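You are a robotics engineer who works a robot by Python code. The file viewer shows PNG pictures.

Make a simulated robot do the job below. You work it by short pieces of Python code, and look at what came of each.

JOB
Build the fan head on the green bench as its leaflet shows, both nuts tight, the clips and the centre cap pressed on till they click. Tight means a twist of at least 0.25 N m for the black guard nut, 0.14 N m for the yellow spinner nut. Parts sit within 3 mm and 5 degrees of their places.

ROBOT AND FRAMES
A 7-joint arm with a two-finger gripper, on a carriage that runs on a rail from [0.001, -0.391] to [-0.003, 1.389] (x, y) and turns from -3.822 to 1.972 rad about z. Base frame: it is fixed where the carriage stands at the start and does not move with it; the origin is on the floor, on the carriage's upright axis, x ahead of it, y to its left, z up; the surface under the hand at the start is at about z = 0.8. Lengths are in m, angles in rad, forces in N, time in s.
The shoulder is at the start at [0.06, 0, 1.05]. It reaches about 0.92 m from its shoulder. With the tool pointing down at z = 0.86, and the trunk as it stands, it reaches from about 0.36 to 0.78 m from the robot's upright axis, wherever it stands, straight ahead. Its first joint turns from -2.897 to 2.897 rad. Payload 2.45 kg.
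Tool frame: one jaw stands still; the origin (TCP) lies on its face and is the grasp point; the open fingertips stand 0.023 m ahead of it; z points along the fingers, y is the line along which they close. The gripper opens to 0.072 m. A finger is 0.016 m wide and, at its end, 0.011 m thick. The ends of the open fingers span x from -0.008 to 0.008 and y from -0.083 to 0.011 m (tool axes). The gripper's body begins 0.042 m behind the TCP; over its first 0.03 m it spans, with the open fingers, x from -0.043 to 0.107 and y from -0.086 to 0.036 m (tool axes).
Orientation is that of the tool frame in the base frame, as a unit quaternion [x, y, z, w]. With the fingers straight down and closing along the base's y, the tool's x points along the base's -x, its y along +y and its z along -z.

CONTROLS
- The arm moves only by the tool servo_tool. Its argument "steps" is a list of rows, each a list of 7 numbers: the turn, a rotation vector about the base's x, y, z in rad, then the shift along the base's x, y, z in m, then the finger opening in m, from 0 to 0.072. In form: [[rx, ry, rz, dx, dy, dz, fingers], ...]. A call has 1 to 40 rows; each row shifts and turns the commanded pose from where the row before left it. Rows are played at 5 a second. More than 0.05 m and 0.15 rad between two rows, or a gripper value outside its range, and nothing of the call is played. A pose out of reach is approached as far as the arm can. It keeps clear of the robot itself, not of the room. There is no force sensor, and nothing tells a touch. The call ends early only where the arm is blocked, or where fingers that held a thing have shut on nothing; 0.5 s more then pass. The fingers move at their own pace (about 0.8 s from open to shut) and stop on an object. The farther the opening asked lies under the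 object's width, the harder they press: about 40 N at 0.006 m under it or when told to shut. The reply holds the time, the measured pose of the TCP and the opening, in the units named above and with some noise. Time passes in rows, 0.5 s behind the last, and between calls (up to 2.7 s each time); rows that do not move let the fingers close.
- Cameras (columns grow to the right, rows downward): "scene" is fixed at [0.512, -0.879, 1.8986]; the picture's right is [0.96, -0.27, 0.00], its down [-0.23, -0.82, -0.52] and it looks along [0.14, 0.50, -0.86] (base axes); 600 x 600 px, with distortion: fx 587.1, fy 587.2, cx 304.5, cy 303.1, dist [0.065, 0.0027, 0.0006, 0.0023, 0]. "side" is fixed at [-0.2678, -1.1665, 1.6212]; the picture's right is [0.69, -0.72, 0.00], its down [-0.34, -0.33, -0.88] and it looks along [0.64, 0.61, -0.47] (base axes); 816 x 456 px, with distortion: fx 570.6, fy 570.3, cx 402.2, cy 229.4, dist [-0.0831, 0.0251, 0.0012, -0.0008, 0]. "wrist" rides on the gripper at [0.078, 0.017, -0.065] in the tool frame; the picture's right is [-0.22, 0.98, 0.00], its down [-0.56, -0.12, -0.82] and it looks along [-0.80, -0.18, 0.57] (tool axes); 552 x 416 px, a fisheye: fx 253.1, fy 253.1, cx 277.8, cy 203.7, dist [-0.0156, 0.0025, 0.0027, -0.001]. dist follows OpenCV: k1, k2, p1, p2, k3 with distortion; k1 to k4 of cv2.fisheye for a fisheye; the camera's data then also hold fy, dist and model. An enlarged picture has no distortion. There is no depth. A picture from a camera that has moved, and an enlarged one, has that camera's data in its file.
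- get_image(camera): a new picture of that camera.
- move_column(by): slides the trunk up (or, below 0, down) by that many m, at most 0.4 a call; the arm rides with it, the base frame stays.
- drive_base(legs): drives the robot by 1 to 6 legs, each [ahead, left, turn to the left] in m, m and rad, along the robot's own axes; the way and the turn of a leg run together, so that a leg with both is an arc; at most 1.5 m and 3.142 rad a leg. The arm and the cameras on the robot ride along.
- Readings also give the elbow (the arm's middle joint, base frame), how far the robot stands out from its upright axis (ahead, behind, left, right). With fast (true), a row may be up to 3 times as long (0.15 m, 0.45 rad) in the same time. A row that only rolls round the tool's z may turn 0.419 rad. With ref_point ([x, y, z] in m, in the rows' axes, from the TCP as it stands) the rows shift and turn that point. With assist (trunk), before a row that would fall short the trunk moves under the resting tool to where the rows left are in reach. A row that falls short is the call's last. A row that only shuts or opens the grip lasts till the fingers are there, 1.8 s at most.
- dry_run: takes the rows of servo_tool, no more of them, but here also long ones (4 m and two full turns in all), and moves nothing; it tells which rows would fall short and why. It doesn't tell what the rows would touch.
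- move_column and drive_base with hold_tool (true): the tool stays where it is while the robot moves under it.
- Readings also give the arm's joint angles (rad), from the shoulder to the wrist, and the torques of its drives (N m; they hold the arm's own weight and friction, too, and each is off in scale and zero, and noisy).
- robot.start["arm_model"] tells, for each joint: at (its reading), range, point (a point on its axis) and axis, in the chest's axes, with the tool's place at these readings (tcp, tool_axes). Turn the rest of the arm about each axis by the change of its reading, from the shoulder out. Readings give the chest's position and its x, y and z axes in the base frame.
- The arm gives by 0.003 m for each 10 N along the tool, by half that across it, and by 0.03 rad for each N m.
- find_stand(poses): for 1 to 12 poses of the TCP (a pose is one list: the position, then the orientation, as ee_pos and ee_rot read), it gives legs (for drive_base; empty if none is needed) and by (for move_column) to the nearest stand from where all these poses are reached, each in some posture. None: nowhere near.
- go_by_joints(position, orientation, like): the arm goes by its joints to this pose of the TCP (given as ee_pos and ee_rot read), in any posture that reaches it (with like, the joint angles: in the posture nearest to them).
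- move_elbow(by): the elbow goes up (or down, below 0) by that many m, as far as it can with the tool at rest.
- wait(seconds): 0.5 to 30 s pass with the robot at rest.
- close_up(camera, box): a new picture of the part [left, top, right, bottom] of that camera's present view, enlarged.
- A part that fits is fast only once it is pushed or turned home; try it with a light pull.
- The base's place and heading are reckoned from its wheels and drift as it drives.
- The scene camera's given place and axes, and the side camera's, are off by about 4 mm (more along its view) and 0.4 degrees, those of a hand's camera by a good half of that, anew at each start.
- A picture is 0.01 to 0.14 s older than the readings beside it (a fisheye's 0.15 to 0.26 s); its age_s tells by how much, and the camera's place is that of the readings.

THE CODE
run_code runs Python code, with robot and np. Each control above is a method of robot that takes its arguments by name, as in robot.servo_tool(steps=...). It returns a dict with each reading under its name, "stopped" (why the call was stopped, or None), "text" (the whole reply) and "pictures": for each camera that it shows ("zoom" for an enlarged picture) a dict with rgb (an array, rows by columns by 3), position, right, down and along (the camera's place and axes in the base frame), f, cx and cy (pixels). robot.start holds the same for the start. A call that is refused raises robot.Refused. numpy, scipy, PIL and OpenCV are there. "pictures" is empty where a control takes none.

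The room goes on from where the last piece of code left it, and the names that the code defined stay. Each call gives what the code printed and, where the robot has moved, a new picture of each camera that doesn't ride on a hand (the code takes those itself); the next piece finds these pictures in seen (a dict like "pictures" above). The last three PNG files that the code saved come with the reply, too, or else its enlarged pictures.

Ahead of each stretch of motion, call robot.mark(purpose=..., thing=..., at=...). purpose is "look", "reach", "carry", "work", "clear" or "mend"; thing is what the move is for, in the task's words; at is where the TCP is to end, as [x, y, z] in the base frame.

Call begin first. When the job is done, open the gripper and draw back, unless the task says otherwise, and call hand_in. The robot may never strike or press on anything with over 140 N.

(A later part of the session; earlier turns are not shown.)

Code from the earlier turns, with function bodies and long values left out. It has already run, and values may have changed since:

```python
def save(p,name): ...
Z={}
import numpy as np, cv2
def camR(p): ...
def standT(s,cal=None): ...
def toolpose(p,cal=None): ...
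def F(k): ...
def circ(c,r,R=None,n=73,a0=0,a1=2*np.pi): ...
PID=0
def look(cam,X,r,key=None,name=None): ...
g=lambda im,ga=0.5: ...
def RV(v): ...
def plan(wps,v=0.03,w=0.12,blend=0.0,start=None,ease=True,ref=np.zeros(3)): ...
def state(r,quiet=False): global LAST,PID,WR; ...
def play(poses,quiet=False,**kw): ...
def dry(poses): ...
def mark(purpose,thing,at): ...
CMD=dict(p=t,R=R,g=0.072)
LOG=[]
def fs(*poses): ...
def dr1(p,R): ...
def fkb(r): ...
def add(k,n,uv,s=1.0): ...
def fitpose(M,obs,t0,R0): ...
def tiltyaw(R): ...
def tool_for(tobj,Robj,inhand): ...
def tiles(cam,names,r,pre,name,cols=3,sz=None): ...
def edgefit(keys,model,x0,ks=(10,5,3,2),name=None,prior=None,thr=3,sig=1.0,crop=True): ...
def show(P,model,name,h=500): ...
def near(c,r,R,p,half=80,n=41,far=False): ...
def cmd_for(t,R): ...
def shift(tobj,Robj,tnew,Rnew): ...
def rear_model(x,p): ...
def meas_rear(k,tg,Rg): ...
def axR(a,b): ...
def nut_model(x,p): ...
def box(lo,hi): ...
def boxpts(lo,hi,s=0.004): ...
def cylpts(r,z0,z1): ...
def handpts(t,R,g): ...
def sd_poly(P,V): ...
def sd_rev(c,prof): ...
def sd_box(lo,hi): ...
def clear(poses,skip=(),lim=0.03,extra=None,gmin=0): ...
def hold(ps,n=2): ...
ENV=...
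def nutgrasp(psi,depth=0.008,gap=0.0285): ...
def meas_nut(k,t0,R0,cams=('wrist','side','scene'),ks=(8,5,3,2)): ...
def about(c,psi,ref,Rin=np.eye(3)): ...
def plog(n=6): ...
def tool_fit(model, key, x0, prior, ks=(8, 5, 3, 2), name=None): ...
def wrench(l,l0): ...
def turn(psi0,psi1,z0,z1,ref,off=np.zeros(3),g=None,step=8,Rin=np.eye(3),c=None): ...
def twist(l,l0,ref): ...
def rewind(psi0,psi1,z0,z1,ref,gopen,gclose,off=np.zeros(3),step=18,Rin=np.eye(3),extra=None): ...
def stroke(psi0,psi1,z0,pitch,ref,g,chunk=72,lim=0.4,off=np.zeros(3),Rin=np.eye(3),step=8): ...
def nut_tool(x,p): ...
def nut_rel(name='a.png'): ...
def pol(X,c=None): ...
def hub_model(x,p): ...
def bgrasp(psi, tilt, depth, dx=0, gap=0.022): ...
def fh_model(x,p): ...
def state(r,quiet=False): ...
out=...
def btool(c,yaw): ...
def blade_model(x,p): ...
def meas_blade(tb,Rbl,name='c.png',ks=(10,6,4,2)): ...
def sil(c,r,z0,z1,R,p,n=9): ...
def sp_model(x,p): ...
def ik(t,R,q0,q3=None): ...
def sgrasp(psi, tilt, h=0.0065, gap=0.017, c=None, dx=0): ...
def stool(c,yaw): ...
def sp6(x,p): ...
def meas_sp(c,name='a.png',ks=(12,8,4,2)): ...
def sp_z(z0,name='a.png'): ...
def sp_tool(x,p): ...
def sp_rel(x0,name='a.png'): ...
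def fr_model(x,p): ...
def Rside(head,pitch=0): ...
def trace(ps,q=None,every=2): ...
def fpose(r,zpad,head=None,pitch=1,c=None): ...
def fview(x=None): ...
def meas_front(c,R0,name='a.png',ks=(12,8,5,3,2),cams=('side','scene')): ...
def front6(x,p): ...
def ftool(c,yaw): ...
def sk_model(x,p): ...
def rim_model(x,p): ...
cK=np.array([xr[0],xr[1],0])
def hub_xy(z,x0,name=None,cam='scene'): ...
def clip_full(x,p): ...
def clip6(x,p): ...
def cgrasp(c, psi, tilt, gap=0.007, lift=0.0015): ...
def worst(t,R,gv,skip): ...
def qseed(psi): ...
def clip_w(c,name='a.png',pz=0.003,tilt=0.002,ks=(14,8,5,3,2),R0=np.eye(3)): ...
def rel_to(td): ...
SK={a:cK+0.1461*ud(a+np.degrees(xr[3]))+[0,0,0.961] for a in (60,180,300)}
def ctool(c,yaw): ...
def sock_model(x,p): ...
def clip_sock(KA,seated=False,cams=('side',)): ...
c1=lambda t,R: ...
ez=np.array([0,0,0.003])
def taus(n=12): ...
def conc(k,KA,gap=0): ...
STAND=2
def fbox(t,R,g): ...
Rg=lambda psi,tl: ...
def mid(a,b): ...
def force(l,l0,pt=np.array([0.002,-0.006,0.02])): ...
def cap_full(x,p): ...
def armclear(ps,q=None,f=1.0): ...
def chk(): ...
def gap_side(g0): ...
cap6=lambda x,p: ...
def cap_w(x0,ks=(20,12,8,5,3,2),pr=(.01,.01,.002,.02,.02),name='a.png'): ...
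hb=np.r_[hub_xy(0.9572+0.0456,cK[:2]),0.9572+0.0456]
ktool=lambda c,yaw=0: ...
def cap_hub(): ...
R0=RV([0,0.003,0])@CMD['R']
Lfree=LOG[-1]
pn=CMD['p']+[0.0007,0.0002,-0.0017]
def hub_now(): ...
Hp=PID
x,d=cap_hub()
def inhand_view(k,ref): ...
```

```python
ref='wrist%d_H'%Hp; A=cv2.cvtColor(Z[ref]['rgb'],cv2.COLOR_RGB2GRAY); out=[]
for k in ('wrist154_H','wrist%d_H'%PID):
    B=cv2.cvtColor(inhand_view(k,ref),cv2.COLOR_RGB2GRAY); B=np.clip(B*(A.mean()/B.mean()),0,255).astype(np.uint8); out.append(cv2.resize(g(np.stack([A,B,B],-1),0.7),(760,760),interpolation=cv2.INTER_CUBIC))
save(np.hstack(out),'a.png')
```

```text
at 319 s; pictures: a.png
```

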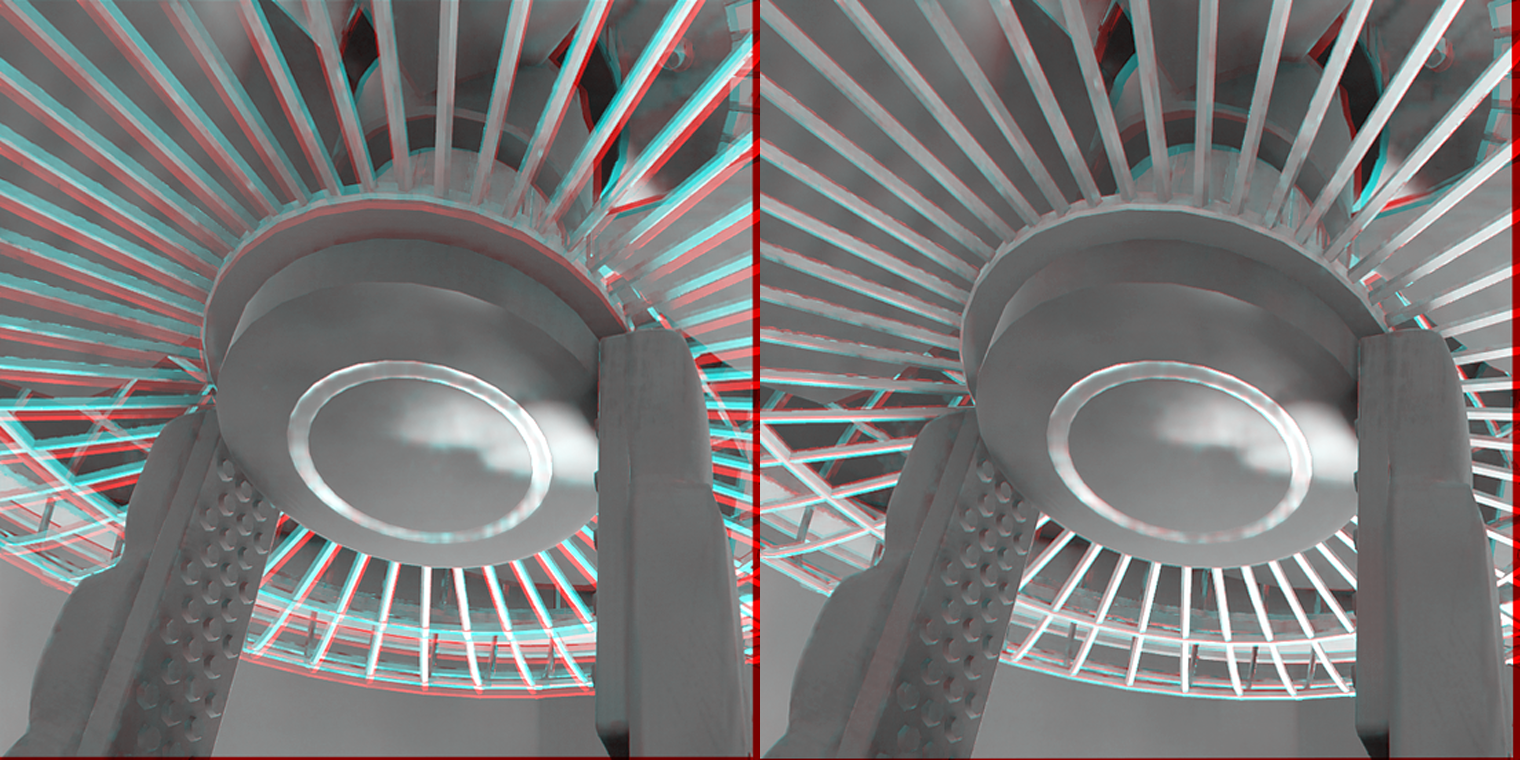

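```python
rel=[(pn-[0,0,0.0008],R0,0.044),(pn-[0,0,0.0008],R0,0.058),(pn+0.001*R0[:,1]-[0,0,0.0002],R0,0.061),(pn+0.0035*R0[:,1]+[0,0,0.0015],R0,0.062)]
pe=pn+[-0.13,0.07,0.11]
ps=plan([(rel[-1][0]+0.001*R0[:,1]+[0,0,0.035],R0,0.062),(pe,R0,0.062)],v=0.028,blend=0.8,start=rel[-1])
ENV['cap']=sd_rev(cK,[(0.026,1.003),(0.026,1.0112),(0.017,1.0135)])
clear([(p+ez,a,b) for p,a,b in ps]); assert 'every row' in dry(rel+ps)['text']
mark('clear','centre cap',pe); play(rel+ps)
ks=['%s%d_H'%(cam,PID) for cam in ('side','scene')]
for cam,k in zip(('side','scene'),ks): look(cam,hb+[0,0,0.004],0.042,k)
x=edgefit(ks,cap6,np.r_[cK[:2],hb[2]+0.0083,0,0],ks=(12,8,5,3,2),thr=2); print('cap - rear rim centre',((x[:2]-cK[:2])*1000).round(2),'underside-hub',round((x[2]-0.008-hb[2])*1000,2),'tilt',np.degrees(x[3:5]).round(2))
show(ks,lambda p:cap6(x,p)[:2]+[circ(np.r_[x[:2],hb[2]],0.03)],'a.png',h=650)
ims=[]
for a in (300,180,60):
    kk=['%s%d_K%d'%(cam,PID,a) for cam in ('side','scene')]
    for cam,k in zip(('side','scene'),kk): look(cam,SK[a]+[0,0,0.004],0.026,k)
    y=edgefit(kk,clip6,np.r_[SK[a]+[0,0,0.0141],0,0],ks=(6,4,3,2),thr=2); print(a,((y[:3]-SK[a]-[0,0,0.0141])*1000).round(2),np.degrees(y[3:]).round(2))
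    if a!=60: conc(kk[0],a)
    ims.append(np.vstack([cv2.resize(Z[kk[0]]['rgb'][:,180:636],(400,400)),cv2.resize(Z[kk[1]]['rgb'],(400,400))]))
save(np.hstack(ims),'b.png')
save(np.hstack([cv2.resize(look('scene',cK+[0,0,0.96],0.17)['rgb'],(700,700)),cv2.resize(look('side',cK+[0.02,0.08,0.96],0.2)['rgb'][:,130:686],(853,700))]),'c.png')
```

```text
clear: cap/fix 3.0@0, cap/mov 7.6@0, front/fix 9.3@0, front/mov 9.7@0 | rows 10
every row is in reach
t 322.8 pid 157 stopped None tcp [ 0.5392 -0.1739  1.1359] err mm [ 0.9 -2.1  2.8] mrad [-2.3 -3.4 -6.5] w 0.0619
   q [-0.44   0.398 -0.682  1.677 -0.12   1.368 -1.241] tau [ -0.88 -15.63  -2.85 -10.77  -0.25   0.04   0.03]
edge fit: [(188, 0.26), (204, 0.27)]
cap - rear rim centre [ 0.63 -0.8 ] underside-hub 0.23 tilt [-0.15  0.11]
edge fit: [(161, 0.29), (165, 0.46)]
300 [-0.12 -0.3   0.06] [ 0.09 -0.14]
side157_K300 dir [-0.6  0.8  0. ] clip-socket lateral, z [0.   0.07]
edge fit: [(163, 0.25), (159, 0.28)]
180 [ 0.03 -0.    0.09] [0.25 0.03]
side157_K180 dir [-0.75  0.67  0.  ] clip-socket lateral, z [0.02 0.1 ]
edge fit: [(122, 0.74), (136, 0.36)]
60 [-0.01 -0.01 -0.04] [ 0.52 -0.31]
at 323 s; pictures: scene, side, a.png, b.png, c.png
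```

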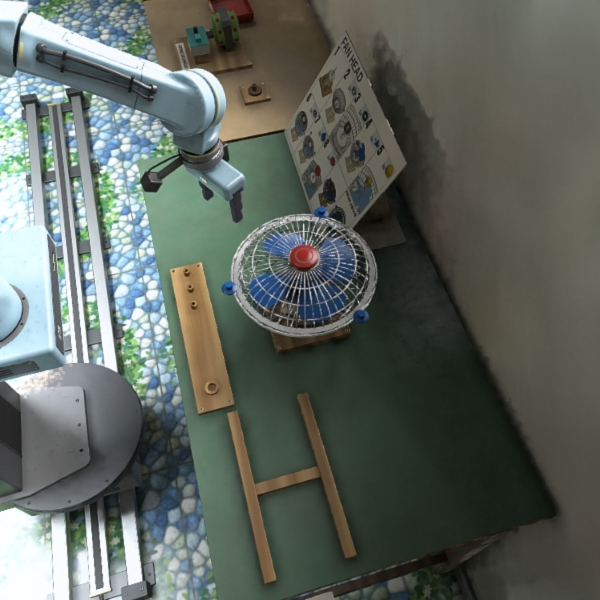

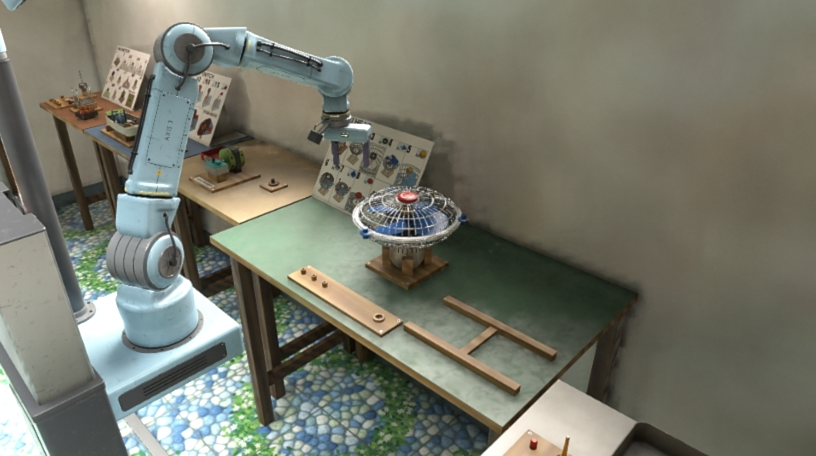

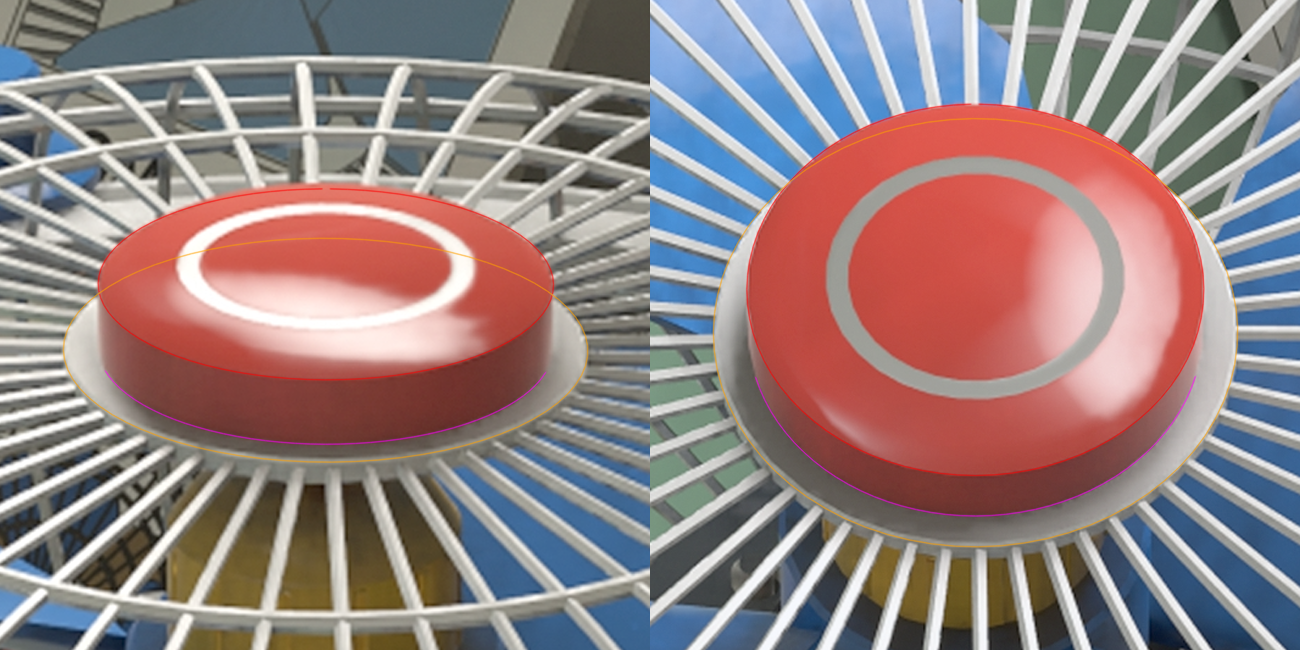

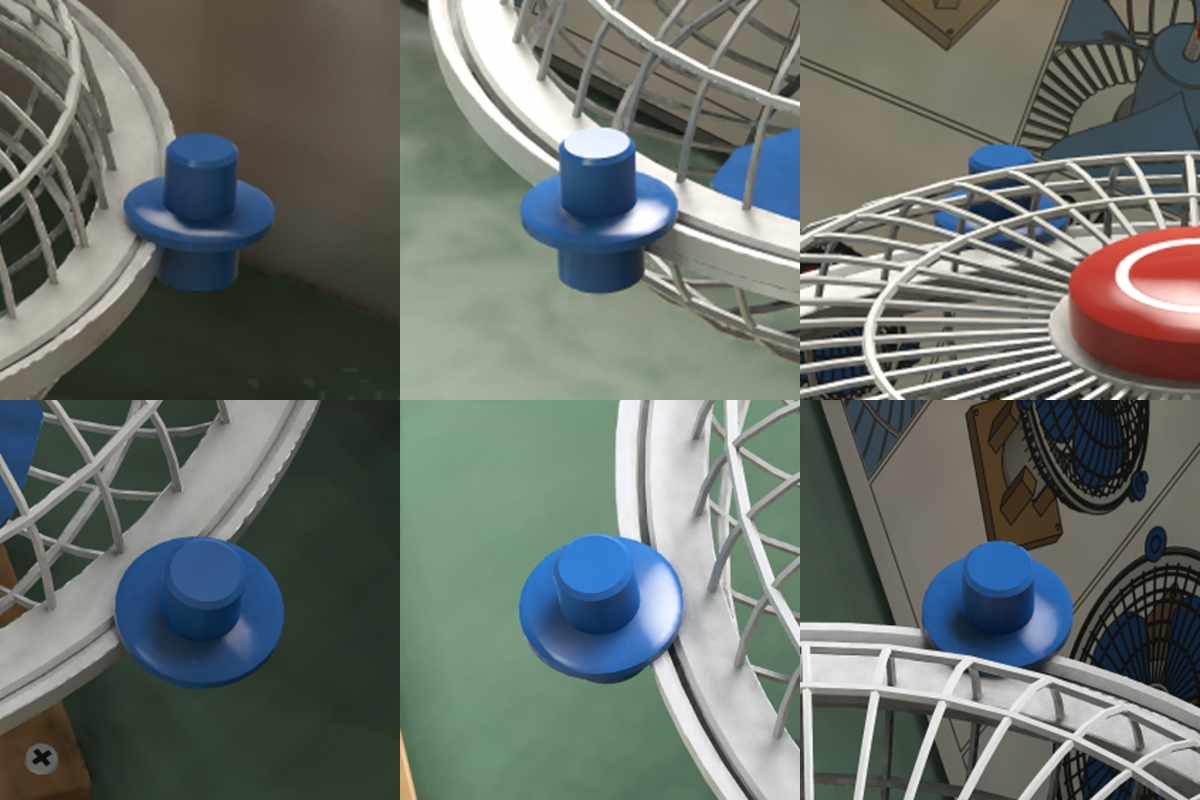

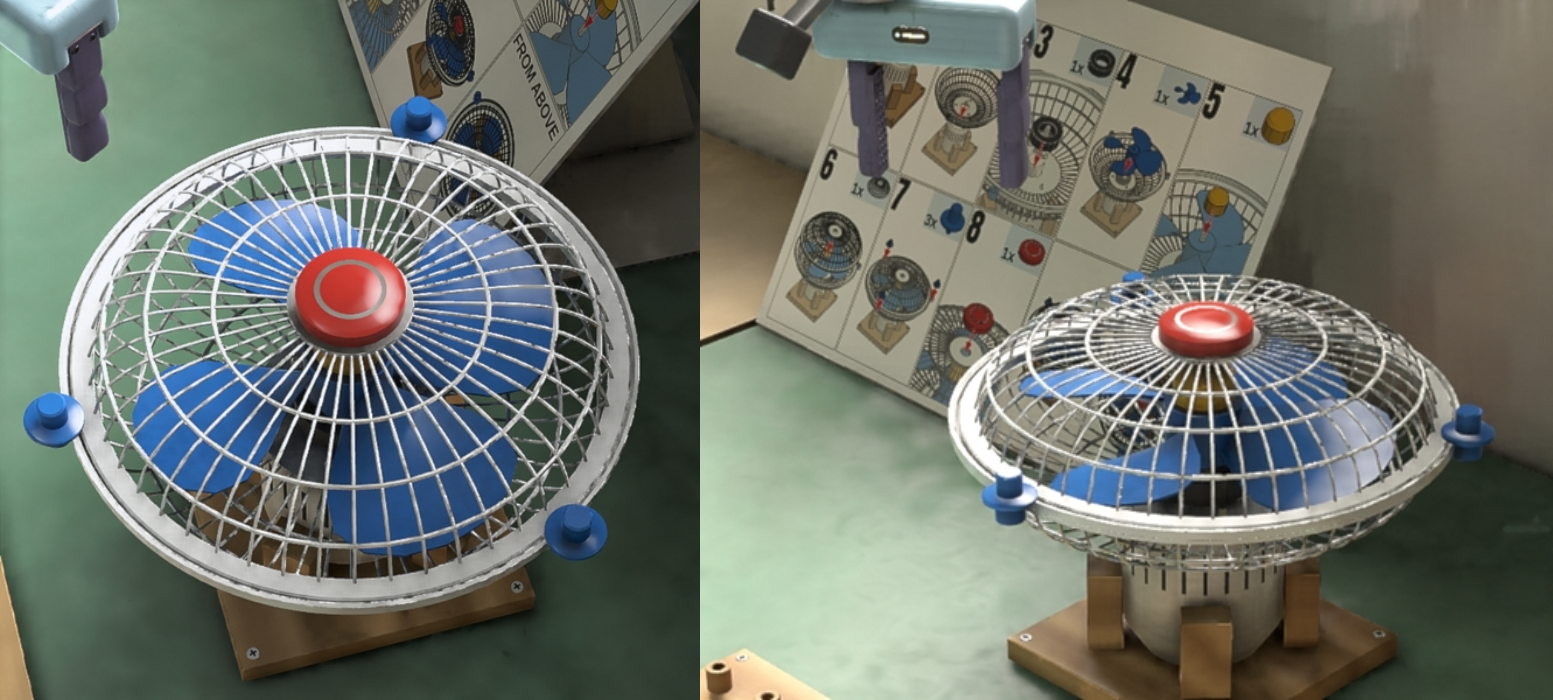

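Request:
hand_in()

```text
Handed in.
```

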